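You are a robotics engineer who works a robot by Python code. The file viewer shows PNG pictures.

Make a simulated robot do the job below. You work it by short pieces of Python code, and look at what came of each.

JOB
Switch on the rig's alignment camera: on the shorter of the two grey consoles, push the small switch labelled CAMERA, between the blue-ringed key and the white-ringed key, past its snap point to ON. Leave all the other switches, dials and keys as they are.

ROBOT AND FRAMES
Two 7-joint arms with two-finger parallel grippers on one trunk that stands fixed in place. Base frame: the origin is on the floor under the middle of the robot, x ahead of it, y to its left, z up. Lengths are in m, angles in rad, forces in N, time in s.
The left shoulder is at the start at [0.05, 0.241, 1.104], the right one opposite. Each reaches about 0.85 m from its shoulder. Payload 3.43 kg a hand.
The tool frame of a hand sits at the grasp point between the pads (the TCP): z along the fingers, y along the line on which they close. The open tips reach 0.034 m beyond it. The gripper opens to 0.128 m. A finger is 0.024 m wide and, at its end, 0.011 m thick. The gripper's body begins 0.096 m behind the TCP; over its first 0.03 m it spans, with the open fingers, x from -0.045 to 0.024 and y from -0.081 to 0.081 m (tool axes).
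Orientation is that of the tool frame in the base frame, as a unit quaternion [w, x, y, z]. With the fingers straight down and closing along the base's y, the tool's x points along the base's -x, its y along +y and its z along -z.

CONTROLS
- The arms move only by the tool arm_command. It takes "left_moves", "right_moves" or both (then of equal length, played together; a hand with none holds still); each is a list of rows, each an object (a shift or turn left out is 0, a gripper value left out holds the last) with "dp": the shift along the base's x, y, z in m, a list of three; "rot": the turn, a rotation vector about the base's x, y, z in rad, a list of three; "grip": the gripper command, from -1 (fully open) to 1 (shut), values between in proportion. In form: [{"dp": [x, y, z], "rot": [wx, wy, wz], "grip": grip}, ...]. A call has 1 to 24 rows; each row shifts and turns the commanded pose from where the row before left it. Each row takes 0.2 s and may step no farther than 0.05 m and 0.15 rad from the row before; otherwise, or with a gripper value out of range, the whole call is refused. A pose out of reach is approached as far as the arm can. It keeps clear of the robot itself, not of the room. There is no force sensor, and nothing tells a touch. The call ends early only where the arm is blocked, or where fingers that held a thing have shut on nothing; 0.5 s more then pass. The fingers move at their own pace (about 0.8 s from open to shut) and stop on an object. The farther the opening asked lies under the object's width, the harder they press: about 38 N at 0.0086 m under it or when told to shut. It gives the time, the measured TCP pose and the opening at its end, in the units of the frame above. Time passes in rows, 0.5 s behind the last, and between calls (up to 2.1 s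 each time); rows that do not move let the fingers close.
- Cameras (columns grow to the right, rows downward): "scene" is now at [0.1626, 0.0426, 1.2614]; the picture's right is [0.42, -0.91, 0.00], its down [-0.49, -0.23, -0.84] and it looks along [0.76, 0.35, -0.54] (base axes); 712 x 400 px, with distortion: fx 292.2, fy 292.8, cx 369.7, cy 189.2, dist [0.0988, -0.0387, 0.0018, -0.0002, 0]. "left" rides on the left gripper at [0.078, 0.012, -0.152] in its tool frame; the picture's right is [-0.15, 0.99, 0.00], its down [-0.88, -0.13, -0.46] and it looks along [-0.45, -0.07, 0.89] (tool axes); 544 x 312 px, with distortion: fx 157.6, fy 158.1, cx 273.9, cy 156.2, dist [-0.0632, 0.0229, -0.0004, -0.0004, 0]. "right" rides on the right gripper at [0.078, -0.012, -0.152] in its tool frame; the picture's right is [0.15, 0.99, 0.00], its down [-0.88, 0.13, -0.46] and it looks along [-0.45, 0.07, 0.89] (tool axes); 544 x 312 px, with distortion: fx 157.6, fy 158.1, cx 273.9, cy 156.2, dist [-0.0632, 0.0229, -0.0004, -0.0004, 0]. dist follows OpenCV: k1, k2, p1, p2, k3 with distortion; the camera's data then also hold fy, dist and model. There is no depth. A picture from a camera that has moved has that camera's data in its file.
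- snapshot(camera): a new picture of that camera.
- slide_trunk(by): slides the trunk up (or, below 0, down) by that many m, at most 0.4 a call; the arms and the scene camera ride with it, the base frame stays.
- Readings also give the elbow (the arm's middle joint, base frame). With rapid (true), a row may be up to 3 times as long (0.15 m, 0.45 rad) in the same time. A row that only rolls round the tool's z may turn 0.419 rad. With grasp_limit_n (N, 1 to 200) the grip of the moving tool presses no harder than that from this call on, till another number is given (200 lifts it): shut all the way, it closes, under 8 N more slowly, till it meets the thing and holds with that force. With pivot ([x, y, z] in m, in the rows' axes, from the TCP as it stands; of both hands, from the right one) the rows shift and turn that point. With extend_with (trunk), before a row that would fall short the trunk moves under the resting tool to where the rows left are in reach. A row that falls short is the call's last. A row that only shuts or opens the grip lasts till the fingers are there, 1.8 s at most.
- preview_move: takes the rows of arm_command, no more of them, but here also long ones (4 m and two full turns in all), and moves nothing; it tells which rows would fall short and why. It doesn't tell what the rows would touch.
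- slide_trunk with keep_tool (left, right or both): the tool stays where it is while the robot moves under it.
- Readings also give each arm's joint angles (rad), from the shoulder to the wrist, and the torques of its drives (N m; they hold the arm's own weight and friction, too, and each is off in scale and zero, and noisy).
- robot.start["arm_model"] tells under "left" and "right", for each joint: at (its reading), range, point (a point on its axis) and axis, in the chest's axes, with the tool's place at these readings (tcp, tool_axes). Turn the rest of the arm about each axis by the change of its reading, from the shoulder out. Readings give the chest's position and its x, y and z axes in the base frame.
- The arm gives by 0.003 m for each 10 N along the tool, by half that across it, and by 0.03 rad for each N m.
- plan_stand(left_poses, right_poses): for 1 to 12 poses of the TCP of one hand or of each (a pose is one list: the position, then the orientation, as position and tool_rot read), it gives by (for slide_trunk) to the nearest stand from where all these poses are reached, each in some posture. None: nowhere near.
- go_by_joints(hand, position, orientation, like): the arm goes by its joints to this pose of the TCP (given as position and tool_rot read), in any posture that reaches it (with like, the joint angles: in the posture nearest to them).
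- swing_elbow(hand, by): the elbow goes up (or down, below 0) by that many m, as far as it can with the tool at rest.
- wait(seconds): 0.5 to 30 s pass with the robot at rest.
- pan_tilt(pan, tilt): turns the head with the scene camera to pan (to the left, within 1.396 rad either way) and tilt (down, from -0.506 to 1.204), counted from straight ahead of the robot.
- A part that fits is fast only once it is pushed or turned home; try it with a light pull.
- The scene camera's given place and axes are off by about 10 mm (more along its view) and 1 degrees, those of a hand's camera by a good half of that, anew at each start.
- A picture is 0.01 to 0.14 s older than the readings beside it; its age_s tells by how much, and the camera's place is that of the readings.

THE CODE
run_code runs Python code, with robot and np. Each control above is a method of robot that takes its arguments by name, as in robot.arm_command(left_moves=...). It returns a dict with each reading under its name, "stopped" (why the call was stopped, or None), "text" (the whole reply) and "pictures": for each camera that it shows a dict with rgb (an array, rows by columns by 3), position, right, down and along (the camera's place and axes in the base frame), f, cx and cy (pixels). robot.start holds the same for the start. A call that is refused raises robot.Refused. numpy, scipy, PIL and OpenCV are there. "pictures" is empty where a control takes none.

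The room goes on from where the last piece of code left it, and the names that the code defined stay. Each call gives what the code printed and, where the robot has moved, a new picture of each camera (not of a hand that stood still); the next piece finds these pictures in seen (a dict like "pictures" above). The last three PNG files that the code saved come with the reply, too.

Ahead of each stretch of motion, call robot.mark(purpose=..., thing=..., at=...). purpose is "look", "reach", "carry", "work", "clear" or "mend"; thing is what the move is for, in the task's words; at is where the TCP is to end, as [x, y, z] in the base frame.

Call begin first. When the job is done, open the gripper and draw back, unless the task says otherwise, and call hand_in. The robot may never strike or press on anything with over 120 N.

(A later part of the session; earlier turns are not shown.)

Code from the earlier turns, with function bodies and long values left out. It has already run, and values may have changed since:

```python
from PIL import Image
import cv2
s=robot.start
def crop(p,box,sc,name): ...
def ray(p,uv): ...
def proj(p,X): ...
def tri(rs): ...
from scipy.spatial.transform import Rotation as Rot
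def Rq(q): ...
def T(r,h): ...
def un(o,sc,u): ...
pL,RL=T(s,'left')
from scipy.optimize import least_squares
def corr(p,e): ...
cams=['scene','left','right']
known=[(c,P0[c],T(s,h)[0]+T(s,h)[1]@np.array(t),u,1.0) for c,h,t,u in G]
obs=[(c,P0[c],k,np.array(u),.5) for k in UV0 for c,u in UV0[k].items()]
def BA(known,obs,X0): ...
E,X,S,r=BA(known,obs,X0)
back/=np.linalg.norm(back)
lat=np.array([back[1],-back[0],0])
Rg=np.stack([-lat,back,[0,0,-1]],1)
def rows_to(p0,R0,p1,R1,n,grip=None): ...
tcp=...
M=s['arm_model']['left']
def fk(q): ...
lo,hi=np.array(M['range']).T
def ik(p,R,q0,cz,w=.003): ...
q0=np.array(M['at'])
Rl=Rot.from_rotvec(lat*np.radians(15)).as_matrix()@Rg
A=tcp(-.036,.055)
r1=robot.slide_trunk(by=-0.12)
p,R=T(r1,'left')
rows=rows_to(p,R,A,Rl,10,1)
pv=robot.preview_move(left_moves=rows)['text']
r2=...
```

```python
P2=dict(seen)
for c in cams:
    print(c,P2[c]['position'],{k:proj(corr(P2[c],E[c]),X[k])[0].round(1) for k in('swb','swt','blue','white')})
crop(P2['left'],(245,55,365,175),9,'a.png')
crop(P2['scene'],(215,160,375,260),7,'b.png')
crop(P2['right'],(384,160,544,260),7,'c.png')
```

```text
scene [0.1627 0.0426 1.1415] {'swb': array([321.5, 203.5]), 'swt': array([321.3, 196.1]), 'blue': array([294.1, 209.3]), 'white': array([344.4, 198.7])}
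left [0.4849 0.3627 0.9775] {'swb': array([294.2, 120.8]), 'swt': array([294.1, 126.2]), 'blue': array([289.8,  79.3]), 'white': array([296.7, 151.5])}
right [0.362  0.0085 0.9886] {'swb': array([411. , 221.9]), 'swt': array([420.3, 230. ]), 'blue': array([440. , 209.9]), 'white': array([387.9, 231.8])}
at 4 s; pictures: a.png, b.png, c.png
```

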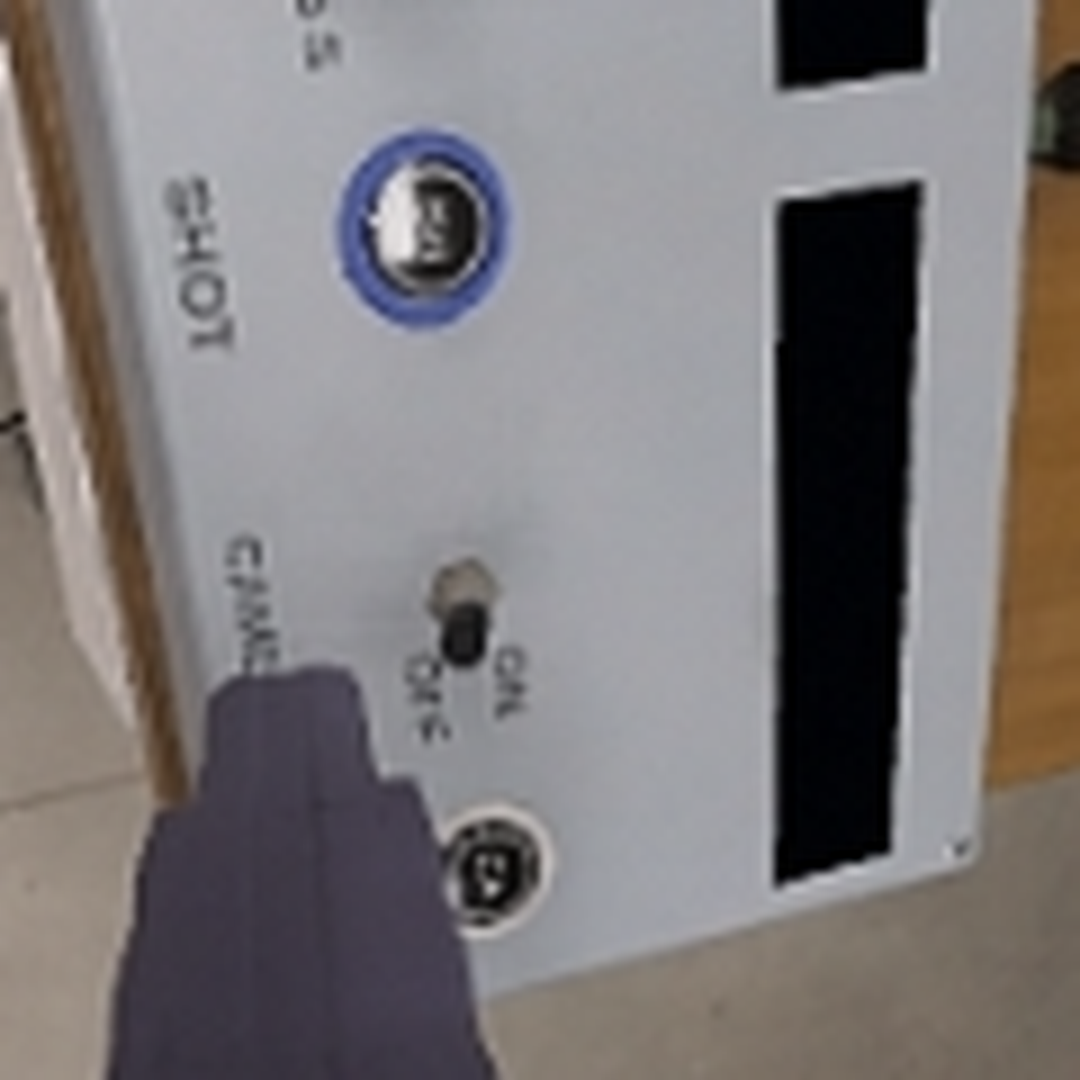

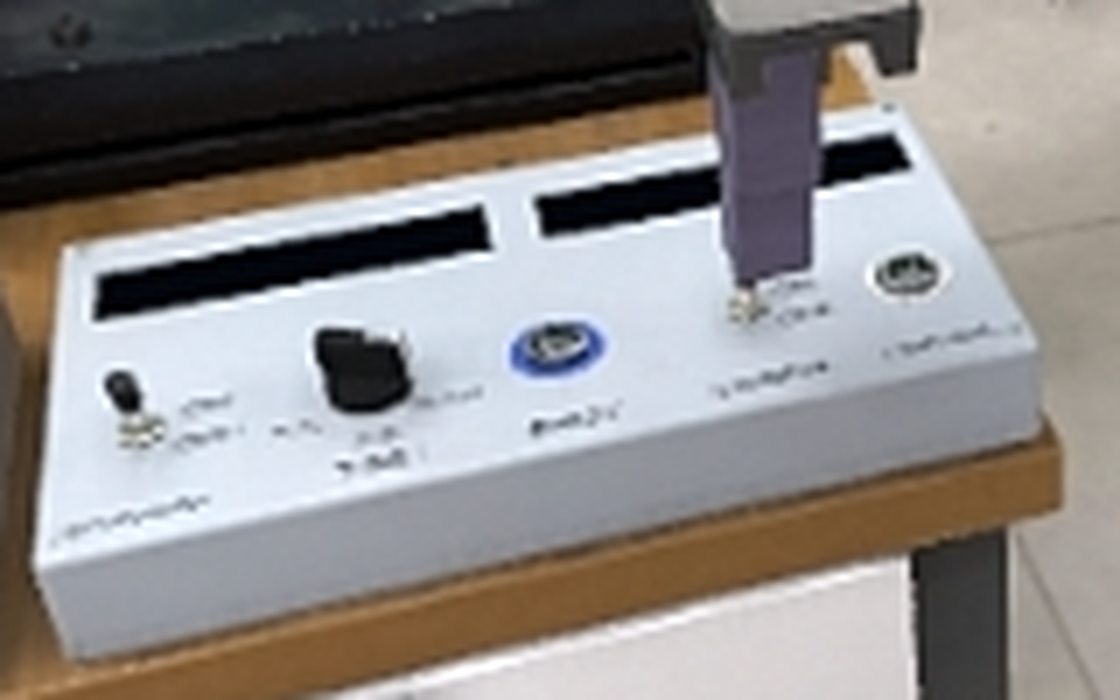

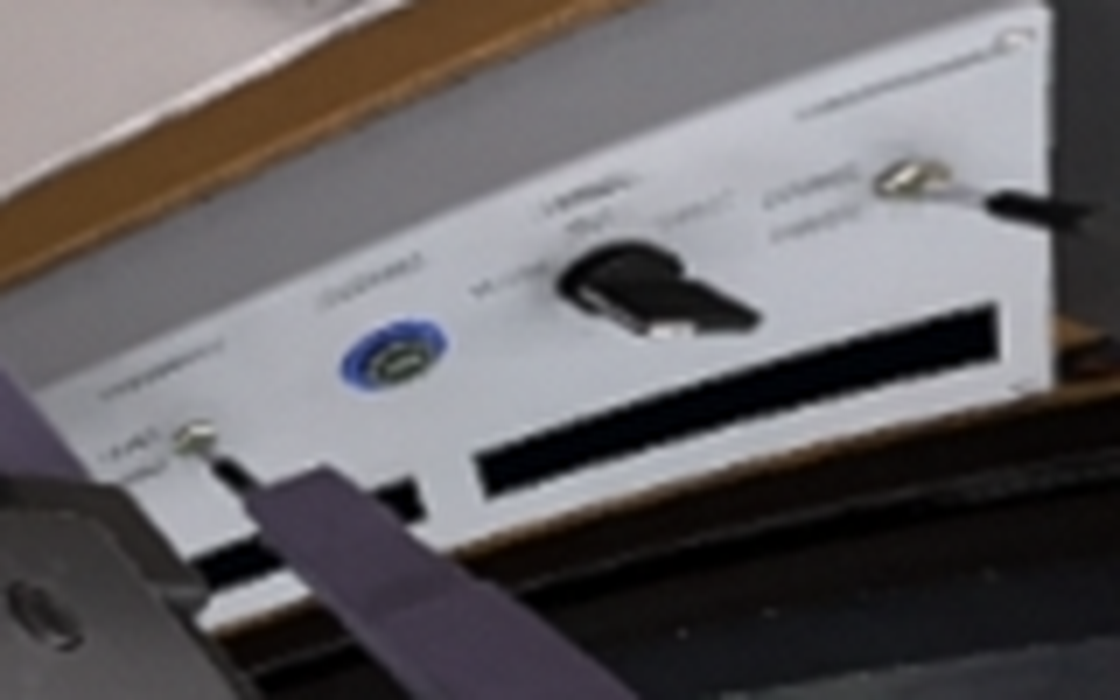

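```python
F2={'left':((245,55),9,dict(blue=(423,228),swb=(464,593),swt=(463,646),white=(492,870),d1_fr=(779,91),d1_br=(927,69),d2_fl=(778,203),d2_bl=(923,180))),
'scene':((215,160),7,dict(blue=(558,349),swb=(747,307),white=(908,274),FL=(36,570),FR=(1037,346),BL=(66,246),d1_fr=(495,249),d1_br=(484,204),d2_fl=(541,240),d2_bl=(533,197),d1_fl=(92,323),sw2b=(141,433),sw2t=(120,381))),
'right':((384,160),7,dict(blue=(393,355),swb=(194,436),FL=(1050,6),BL=(1054,388),d1_fr=(474,455),d1_br=(486,499),d1_fl=(997,301),d2_fl=(413,475),sw2b=(911,179),sw2t=(1080,216)))}
obs2=list(obs)
for c,(o,sc,d) in F2.items():
    for k,u in d.items(): obs2.append((c,P2[c],k,un(o,sc,u),.5))
p2,R2=T(r2,'left')
known2=known+[('left',P2['left'],p2+R2@np.array([.012,0,.034]),un((245,55),9,(285,668)),1.)]
E,X2,S,r=BA(known2,obs2,X)
print(E)
for k in X2:print(k,X2[k],S[k])
print(np.abs(r).max(),r.std())
d=X2['swt']-X2['swb'];print(d@back,d@lat,d[2])
for c,(o,sc,_) in F2.items():
    im=np.array(Image.fromarray(P2[c]['rgb']).crop((o[0],o[1],o[0]+(120 if c=='left' else 160),o[1]+(120 if c=='left' else 100))))
    im=cv2.resize(im,None,fx=sc,fy=sc,interpolation=cv2.INTER_LANCZOS4)
    pts=[p2+R2@np.array([a,b,.034]) for a,b in((.012,.011),(.012,-.011),(-.012,-.011),(-.012,.011))]
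    uv=(proj(corr(P2[c],E[c]),np.array(pts))-o+.5)*sc
    cv2.polylines(im,[uv.astype(np.int32)],True,(255,0,0),1)
    for k in X2:
        u=(proj(corr(P2[c],E[c]),X2[k])[0]-o+.5)*sc;cv2.circle(im,tuple(int(v) for v in u),4,(0,255,0),-1)
    Image.fromarray(im).save(c+'.png')
```

```text
{'scene': array([-0.0026,  0.0087, -0.0208, -0.0061,  0.0024, -0.0045]), 'left': array([-0.0017,  0.0063, -0.0034, -0.0145, -0.0018, -0.0004]), 'right': array([ 0.0001, -0.0087,  0.0018, -0.0034,  0.0049, -0.0077])}
BL [0.5345 0.5994 0.7413] [0.0017 0.0028 0.0019]
FL [0.4166 0.4828 0.7399] [0.0011 0.0017 0.0017]
FR [0.6285 0.2764 0.7349] [0.0028 0.0014 0.0029]
blue [0.5559 0.4133 0.7408] [0.0011 0.001  0.0015]
d1_br [0.6138 0.4887 0.7417] [0.0016 0.0017 0.0019]
d1_fl [0.5051 0.556  0.7415] [0.0015 0.0025 0.0019]
d1_fr [0.5934 0.4686 0.7419] [0.0014 0.0015 0.0018]
d2_bl [0.6271 0.4773 0.7401] [0.002  0.0019 0.0025]
d2_fl [0.6061 0.4568 0.7411] [0.0014 0.0014 0.0018]
sw2b [0.4698 0.5002 0.7413] [0.0013 0.0021 0.0018]
sw2t [0.464  0.4953 0.7649] [0.0014 0.0021 0.0017]
swb [0.6004 0.37   0.7411] [0.0012 0.0009 0.0016]
swt [0.5924 0.362  0.7691] [0.0013 0.0009 0.0019]
white [0.6406 0.3305 0.7411] [0.0017 0.0009 0.0021]
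1.8796330434346373 0.5767558934004094
-0.011358264679771357 0.00010795895867808207 0.028084646963257742
at 4 s; pictures: left.png, scene.png, right.png
```

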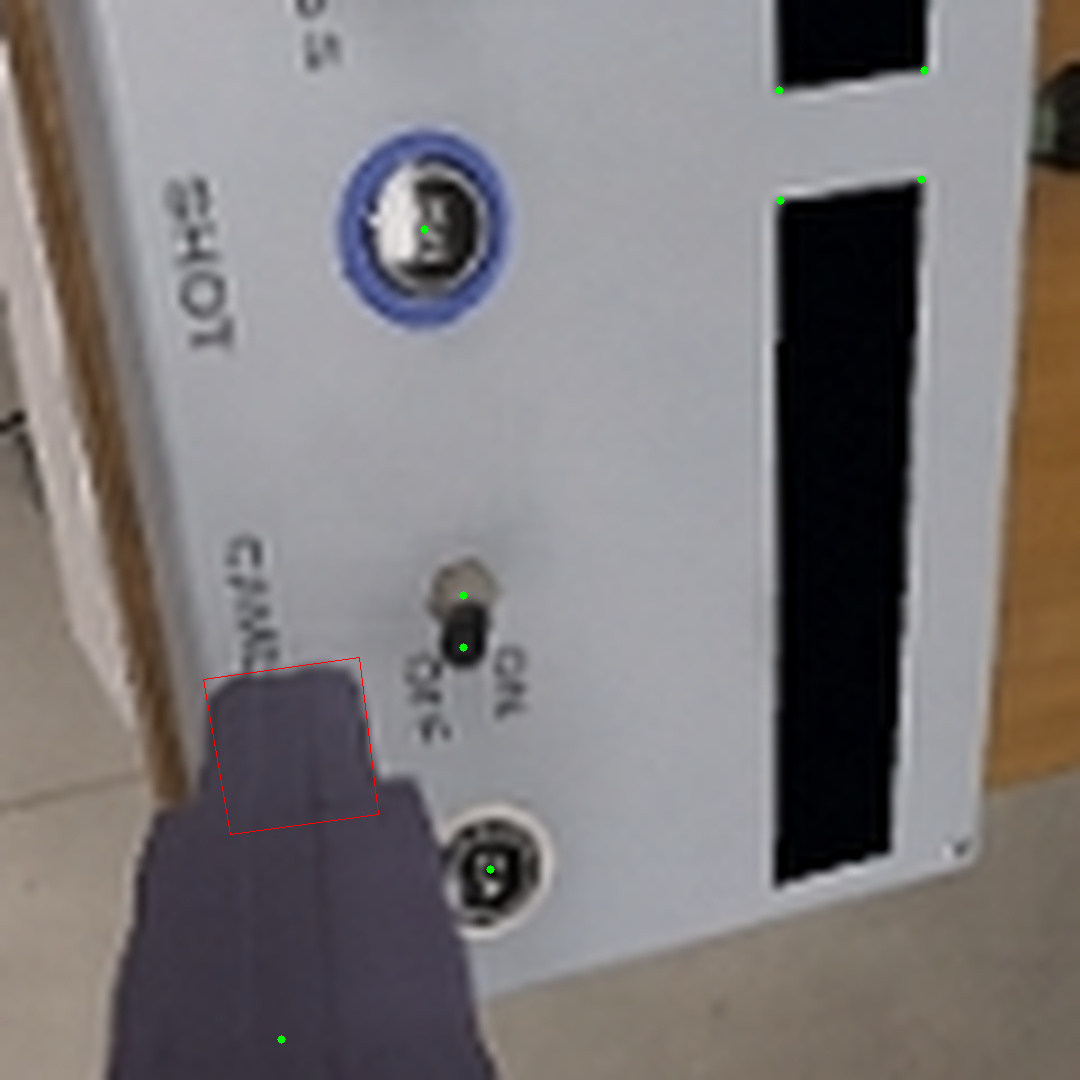

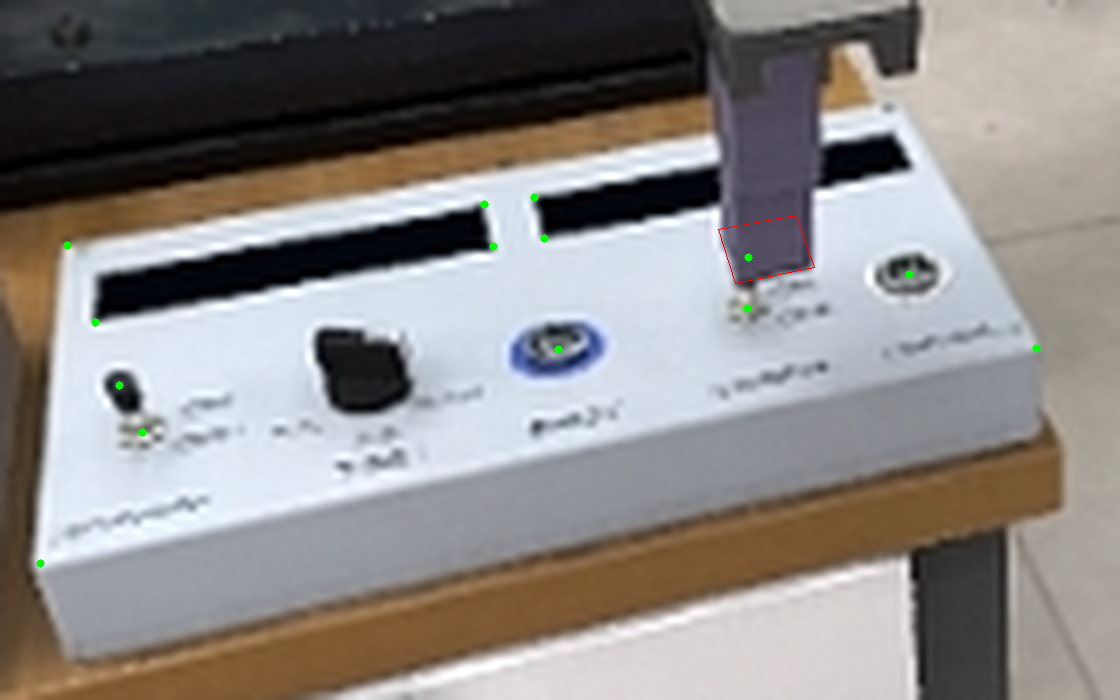

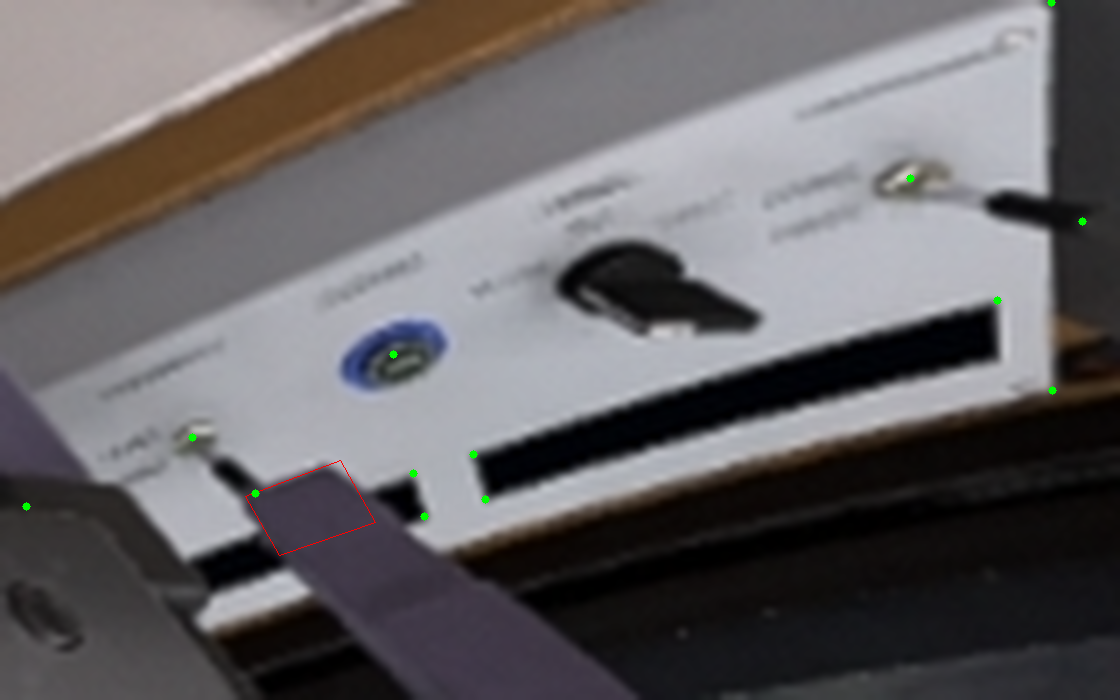

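```python
SW=X2['swb'].copy();et=np.array([0,.0105,.034]);edge=Rl@et
def tcp(b,h): return SW+b*back+[0,0,h]-edge
def rel(r):
    p,R=T(r,'left');d=p+R@et-SW;return np.array([d@back,d@lat,d[2]])
B=tcp(-.023,.019)
rows=rows_to(A,Rl,B,Rl,4,1)
pv=robot.preview_move(left_moves=rows+rows_to(B,Rl,tcp(.008,.019),Rl,6))['text'];print(pv)
if 'every row is in reach' in pv:
    robot.mark(purpose='reach',thing='CAMERA switch',at=[float(v) for v in B])
    r3=robot.arm_command(left_moves=rows);print(r3['text'],B,rel(r3))
    P3={c:robot.snapshot(camera=c)['pictures'][c] for c in cams}
    crop(P3['left'],(245,75,365,195),9,'a.png')
    crop(P3['scene'],(275,160,375,240),9,'b.png')
    print({k:(proj(corr(P3['left'],E['left']),X2[k])[0]-(245,75)+.5)*9 for k in('swb','swt','blue','white')})
```

```text
every row is in reach
time_s: 5.5
left_position: [0.5717, 0.3385, 0.789]
left_tool_rot: [0.047, 0.38, 0.916, 0.122]
left_opening: 0.0
left_joint angles: [-0.972, 2.508, 0.698, 1.447, 1.862, -1.145, -0.185]
left_joint torques: [19.59, 3.2, 4.64, -3.2, -0.4, 0.15, -0.05]
left_elbow: [0.2719, 0.4126, 1.1179]
right_position: [0.4409, 0.0191, 0.8359]
right_tool_rot: [0.0, 0.0, 1.0, 0.0]
right_opening: 0.1278
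right_joint angles: [1.698, 0.143, -1.45, 1.482, -1.456, 1.719, -1.787]
right_joint torques: [13.93, 0.42, 6.62, 0.16, 0.1, -0.01, 0.07]
right_elbow: [0.3562, -0.2647, 1.0271]
left joints allow a turn about the tool's z of: [2.793, -3.142]
trunk travel left (down, up): [-0.155, 0.246]
chest position: [0.0002, 0.0014, 0.9836]
chest axes: [[1.0, 0.0, 0.0], [0.0, 1.0, 0.0], [0.0, 0.0, 1.0]]
head pan, tilt: [0.431, 0.572] [0.5707 0.3405 0.7902] [-0.0236  0.0019  0.0178]
{'swb': array([456.3675, 479.0383]), 'swt': array([455.4139, 549.4676]), 'blue': array([409.923 ,  52.1211]), 'white': array([486.3759, 787.4806])}
at 6 s; pictures: scene, left, a.png, b.png
```

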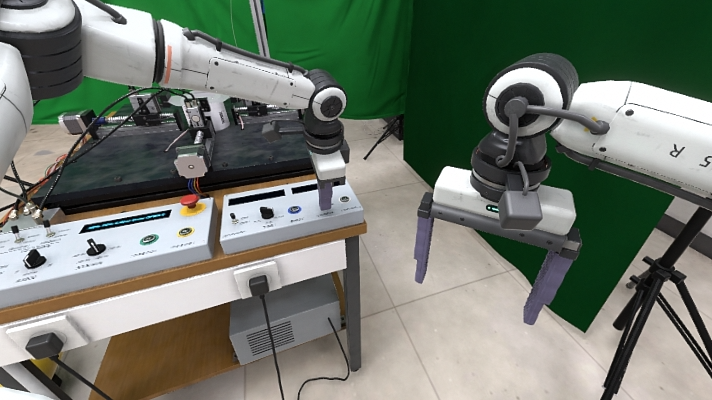

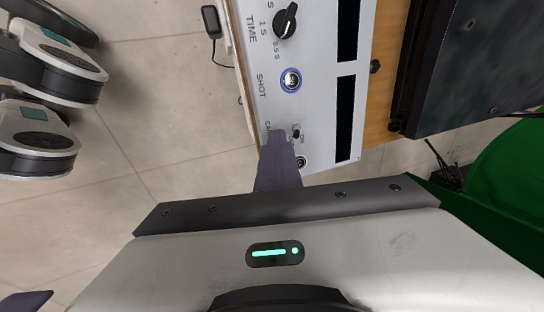

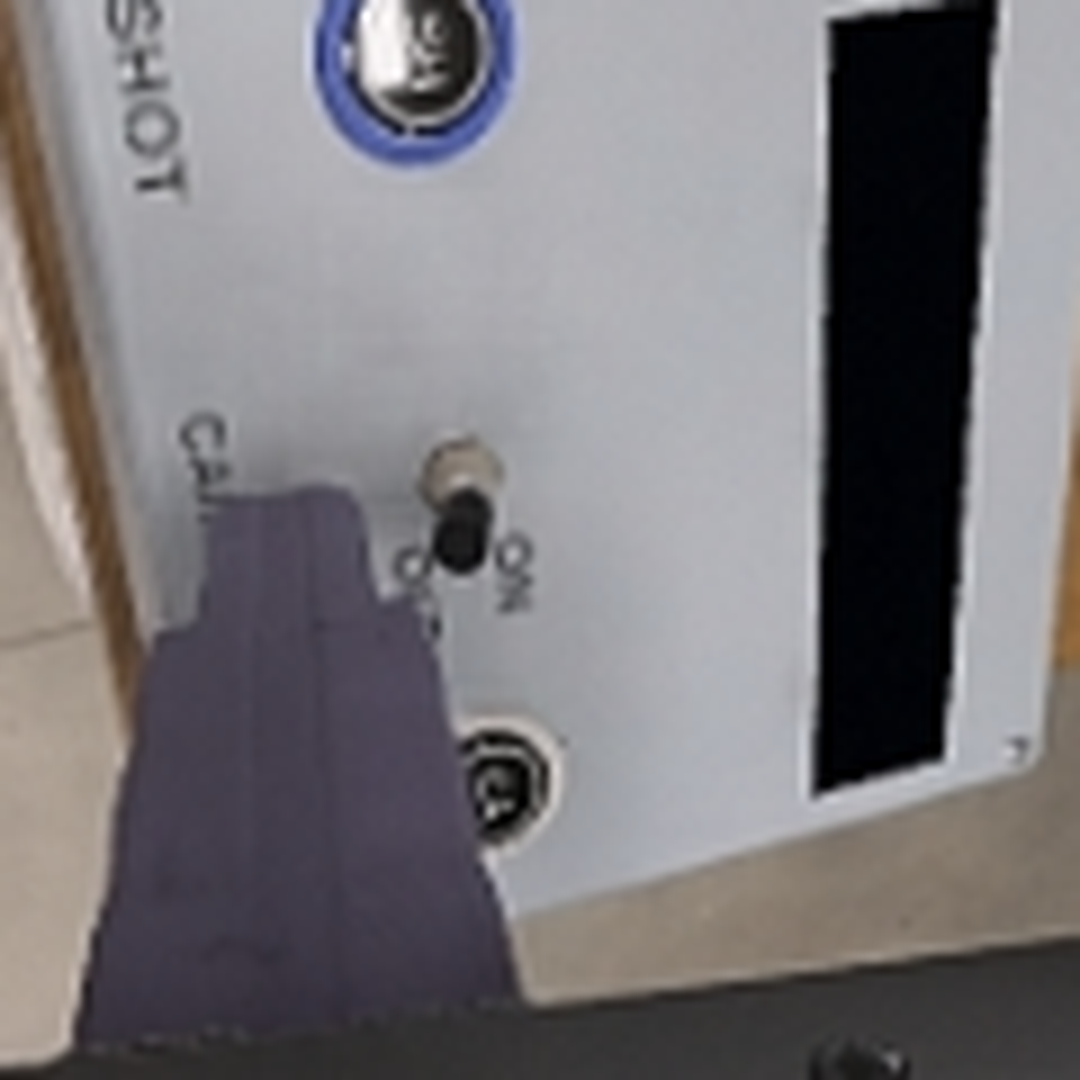

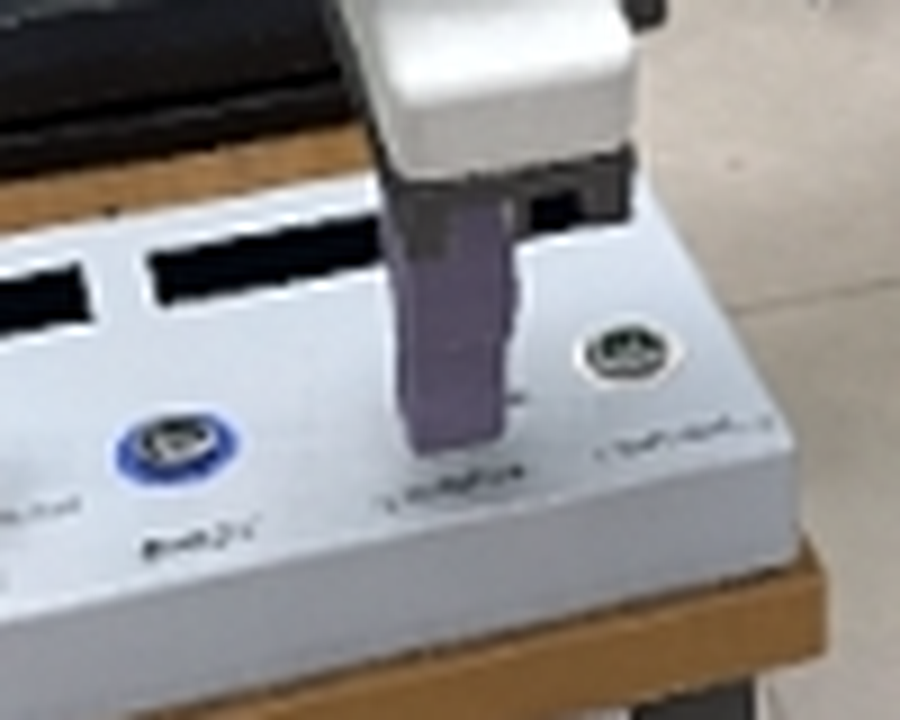

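```python
C=B+.026*back-.001*lat+[0,0,.001]
robot.mark(purpose='work',thing='CAMERA switch',at=[float(v) for v in C])
r4=robot.arm_command(left_moves=rows_to(B,Rl,C,Rl,7,1));print(r4['text'],C,rel(r4))
P4={c:robot.snapshot(camera=c)['pictures'][c] for c in cams}
crop(P4['left'],(245,75,365,195),9,'a.png')
crop(P4['scene'],(275,160,375,240),9,'b.png')
ON=SW+.0114*back+[0,0,.028]
print([(proj(corr(P4['left'],E['left']),k)[0]-(245,75)+.5)*9 for k in(SW,X2['swt'],ON)])
```

```text
time_s: 7.1
left_position: [0.5879, 0.356, 0.791]
left_tool_rot: [0.047, 0.38, 0.916, 0.121]
left_opening: 0.0
left_joint angles: [-1.012, 2.51, 0.709, 1.346, 1.881, -1.154, -0.269]
left_joint torques: [19.35, 4.15, 5.05, -4.01, -0.49, 0.26, -0.11]
left_elbow: [0.2761, 0.4133, 1.1098]
right_position: [0.4408, 0.0191, 0.8359]
right_tool_rot: [0.0, 0.0, 1.0, 0.0]
right_opening: 0.1278
right_joint angles: [1.698, 0.143, -1.45, 1.482, -1.456, 1.719, -1.787]
right_joint torques: [14.07, 0.34, 6.44, -0.05, 0.16, 0.01, 0.17]
right_elbow: [0.3562, -0.2647, 1.0271]
left joints allow a turn about the tool's z of: [2.618, -3.316]
trunk travel left (down, up): [-0.155, 0.246]
chest position: [0.0001, 0.0014, 0.9836]
chest axes: [[1.0, 0.0, 0.0001], [0.0, 1.0, 0.0001], [-0.0001, -0.0001, 1.0]]
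head pan, tilt: [0.431, 0.572] [0.5884 0.3595 0.7912] [0.0001 0.0009 0.0198]
[array([319.9365, 522.5837]), array([299.9502, 599.6996]), array([454.7075, 562.1162])]
at 7 s; pictures: scene, left, a.png, b.png
```

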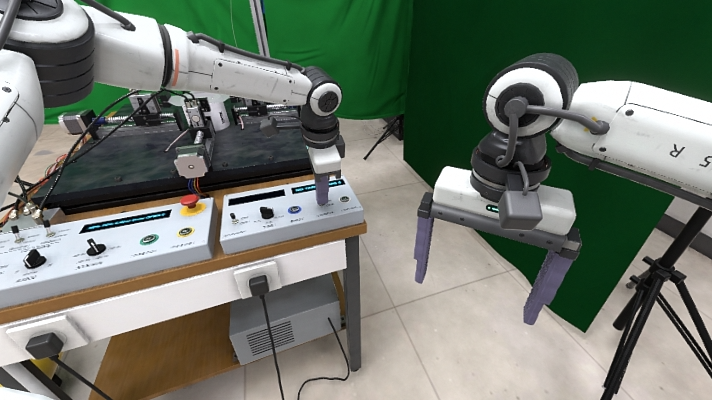

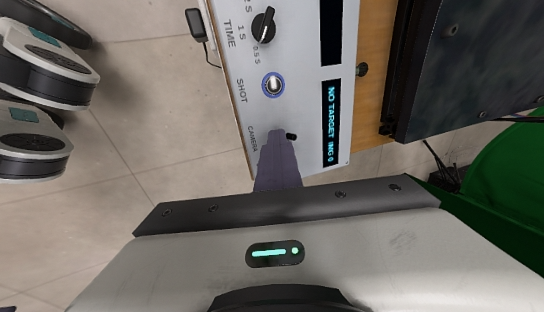

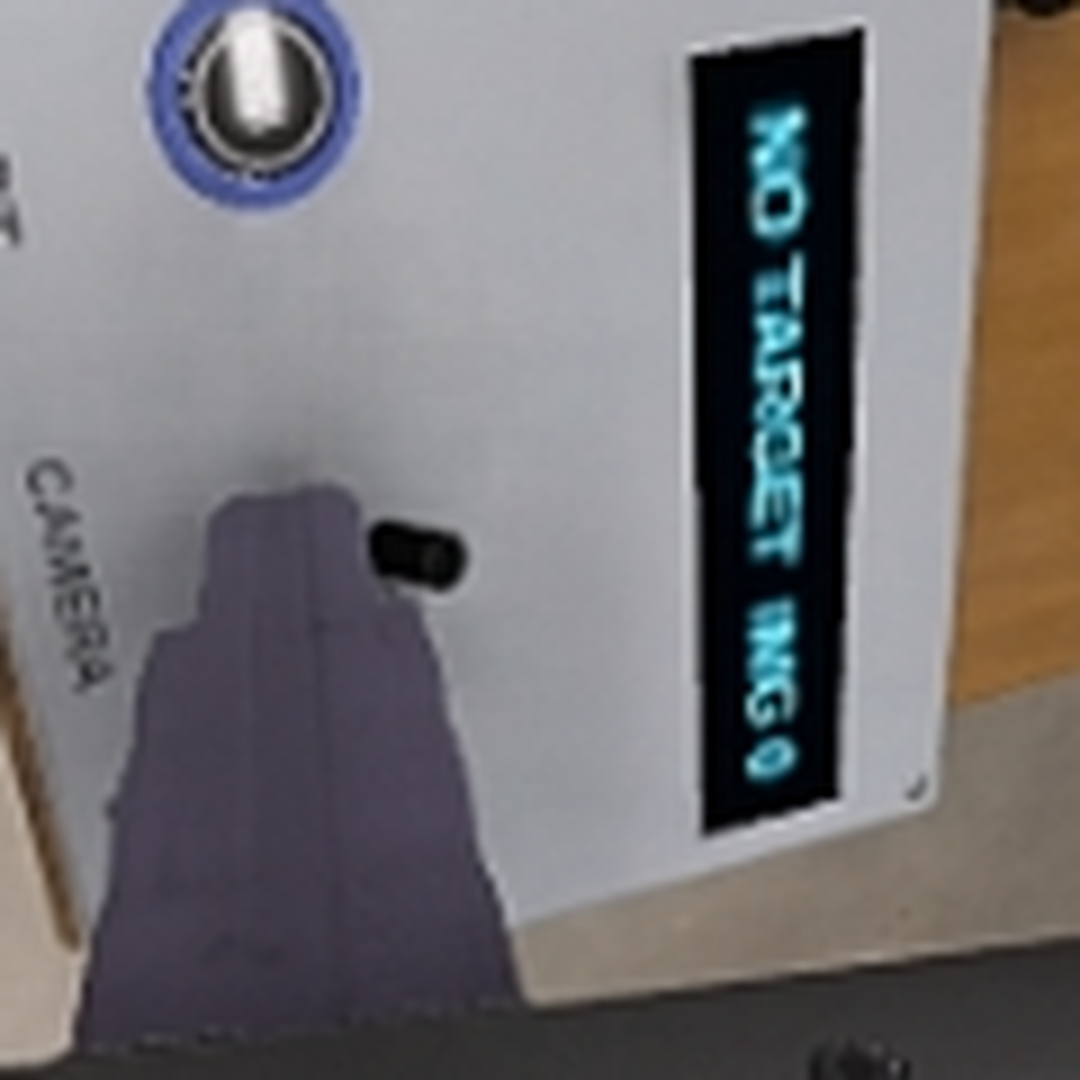

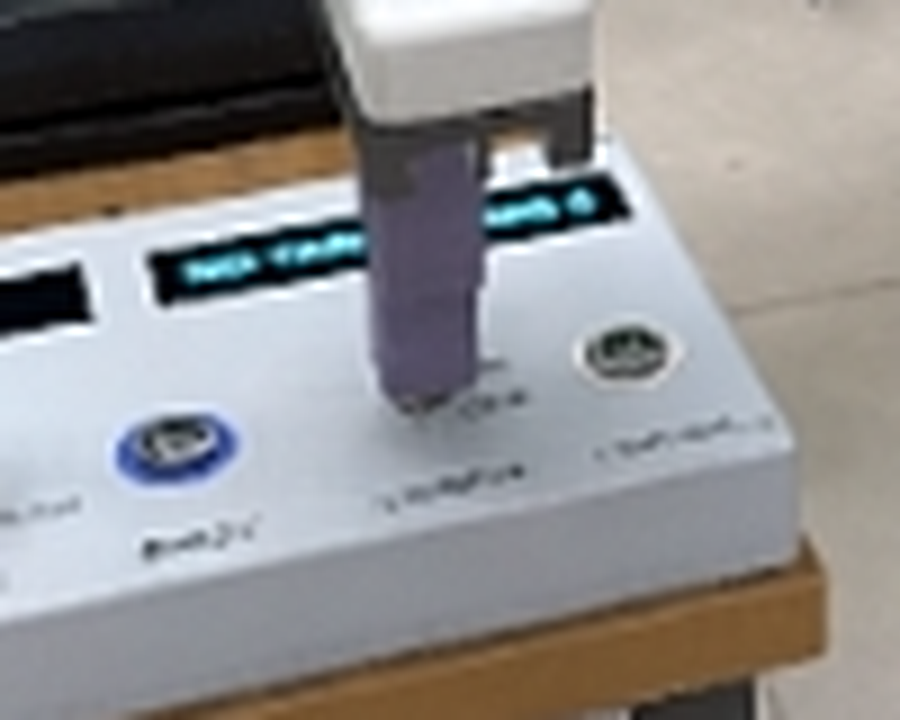

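```python
D=C-.09*back+[0,0,.125]
rows=rows_to(C,Rl,D,Rl,8,1)
for q in rows[4:]:q['grip']=-1
pv=robot.preview_move(left_moves=rows)['text'];print(pv)
if 'every row is in reach' in pv:
    robot.mark(purpose='clear',thing='CAMERA switch',at=[float(v) for v in D])
    r5=robot.arm_command(left_moves=rows);print(r5['text'],rel(r5))
    P5={c:robot.snapshot(camera=c)['pictures'][c] for c in cams}
    crop(P5['left'],(235,10,385,160),7,'a.png')
    a=np.vstack([P2['scene']['rgb'][165:310,0:380],P5['scene']['rgb'][165:310,0:380]])
    Image.fromarray(a).resize((380*4,290*4),Image.LANCZOS).save('b.png')
    print([(proj(corr(P5['left'],E['left']),k)[0]-(235,10)+.5)*7 for k in(SW,X2['swt'],ON)])
```

```text
every row is in reach
time_s: 9.0
left_position: [0.5245, 0.2941, 0.9174]
left_tool_rot: [0.051, 0.381, 0.915, 0.12]
left_opening: 0.1277
left_joint angles: [-0.756, 2.473, 0.885, 1.569, 1.92, -1.454, -0.108]
left_joint torques: [16.62, 4.31, 5.22, -3.97, -0.28, -0.07, -0.13]
left_elbow: [0.2327, 0.4221, 1.1599]
right_position: [0.4408, 0.0191, 0.8359]
right_tool_rot: [0.0, 0.0, 1.0, 0.0]
right_opening: 0.1278
right_joint angles: [1.698, 0.143, -1.45, 1.482, -1.456, 1.719, -1.787]
right_joint torques: [13.61, 0.5, 6.66, 0.26, 0.07, 0.02, 0.1]
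right_elbow: [0.3569, -0.2651, 1.0248]
left joints allow a turn about the tool's z of: [2.967, -3.142]
trunk travel left (down, up): [-0.155, 0.246]
chest position: [-0.0002, -0.0004, 0.9829]
chest axes: [[1.0, 0.0, 0.0001], [0.0, 1.0, 0.0001], [-0.0001, -0.0001, 1.0]]
head pan, tilt: [0.431, 0.572] [-0.0884  0.0004  0.1462]
[array([466.4566, 680.5975]), array([469.6288, 702.5278]), array([540.463 , 687.3316])]
at 9 s; pictures: scene, left, a.png, b.png
```

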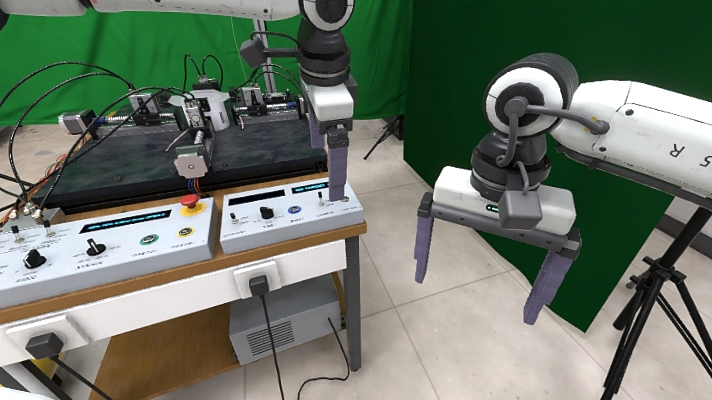

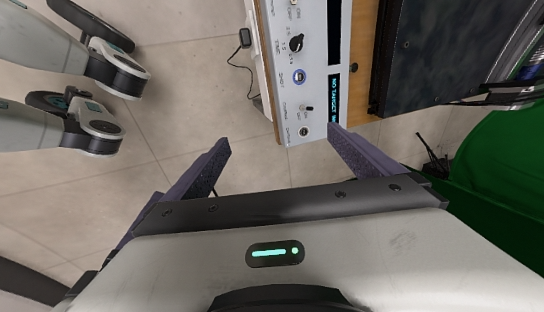

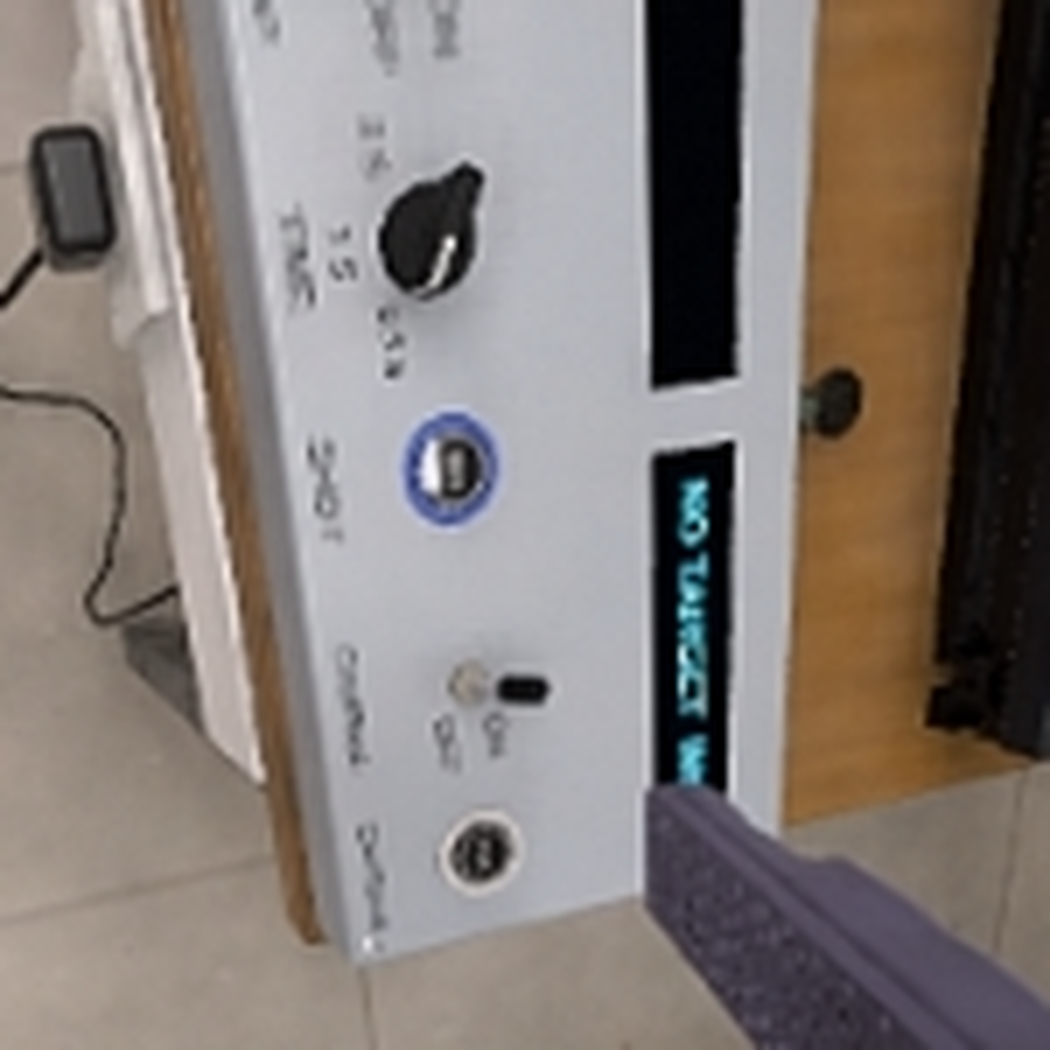

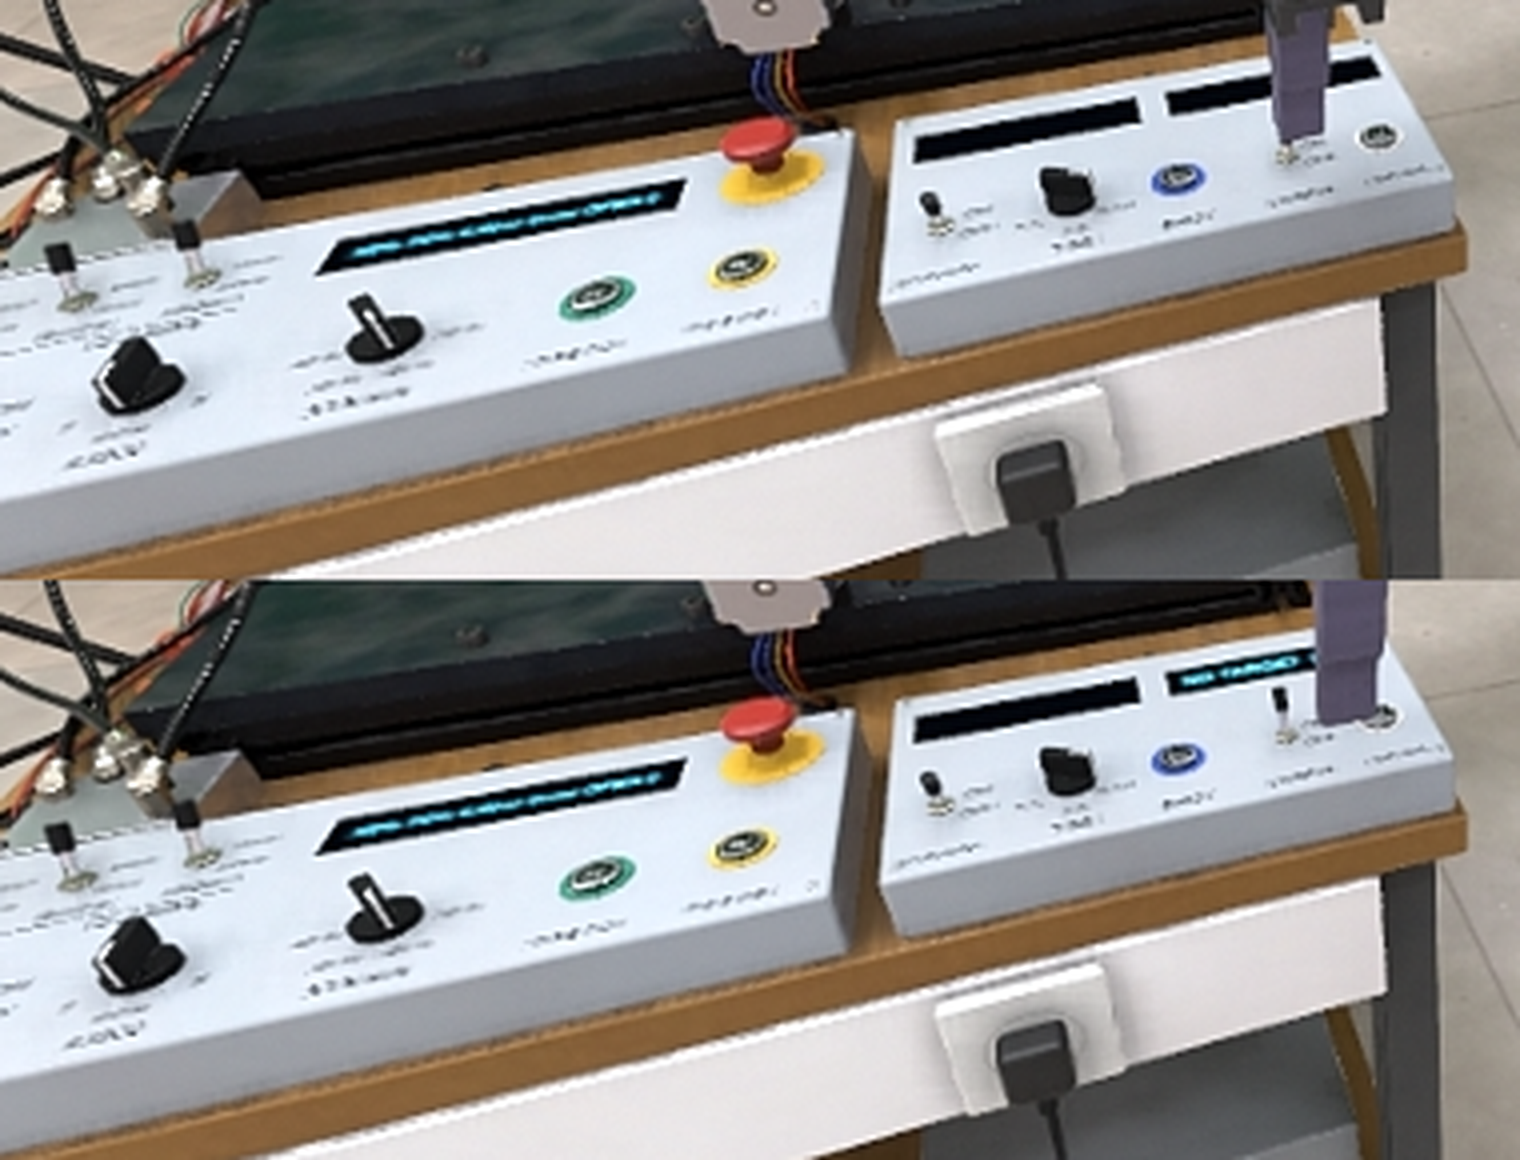

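Request:
hand_in()

```text
Handed in.
```

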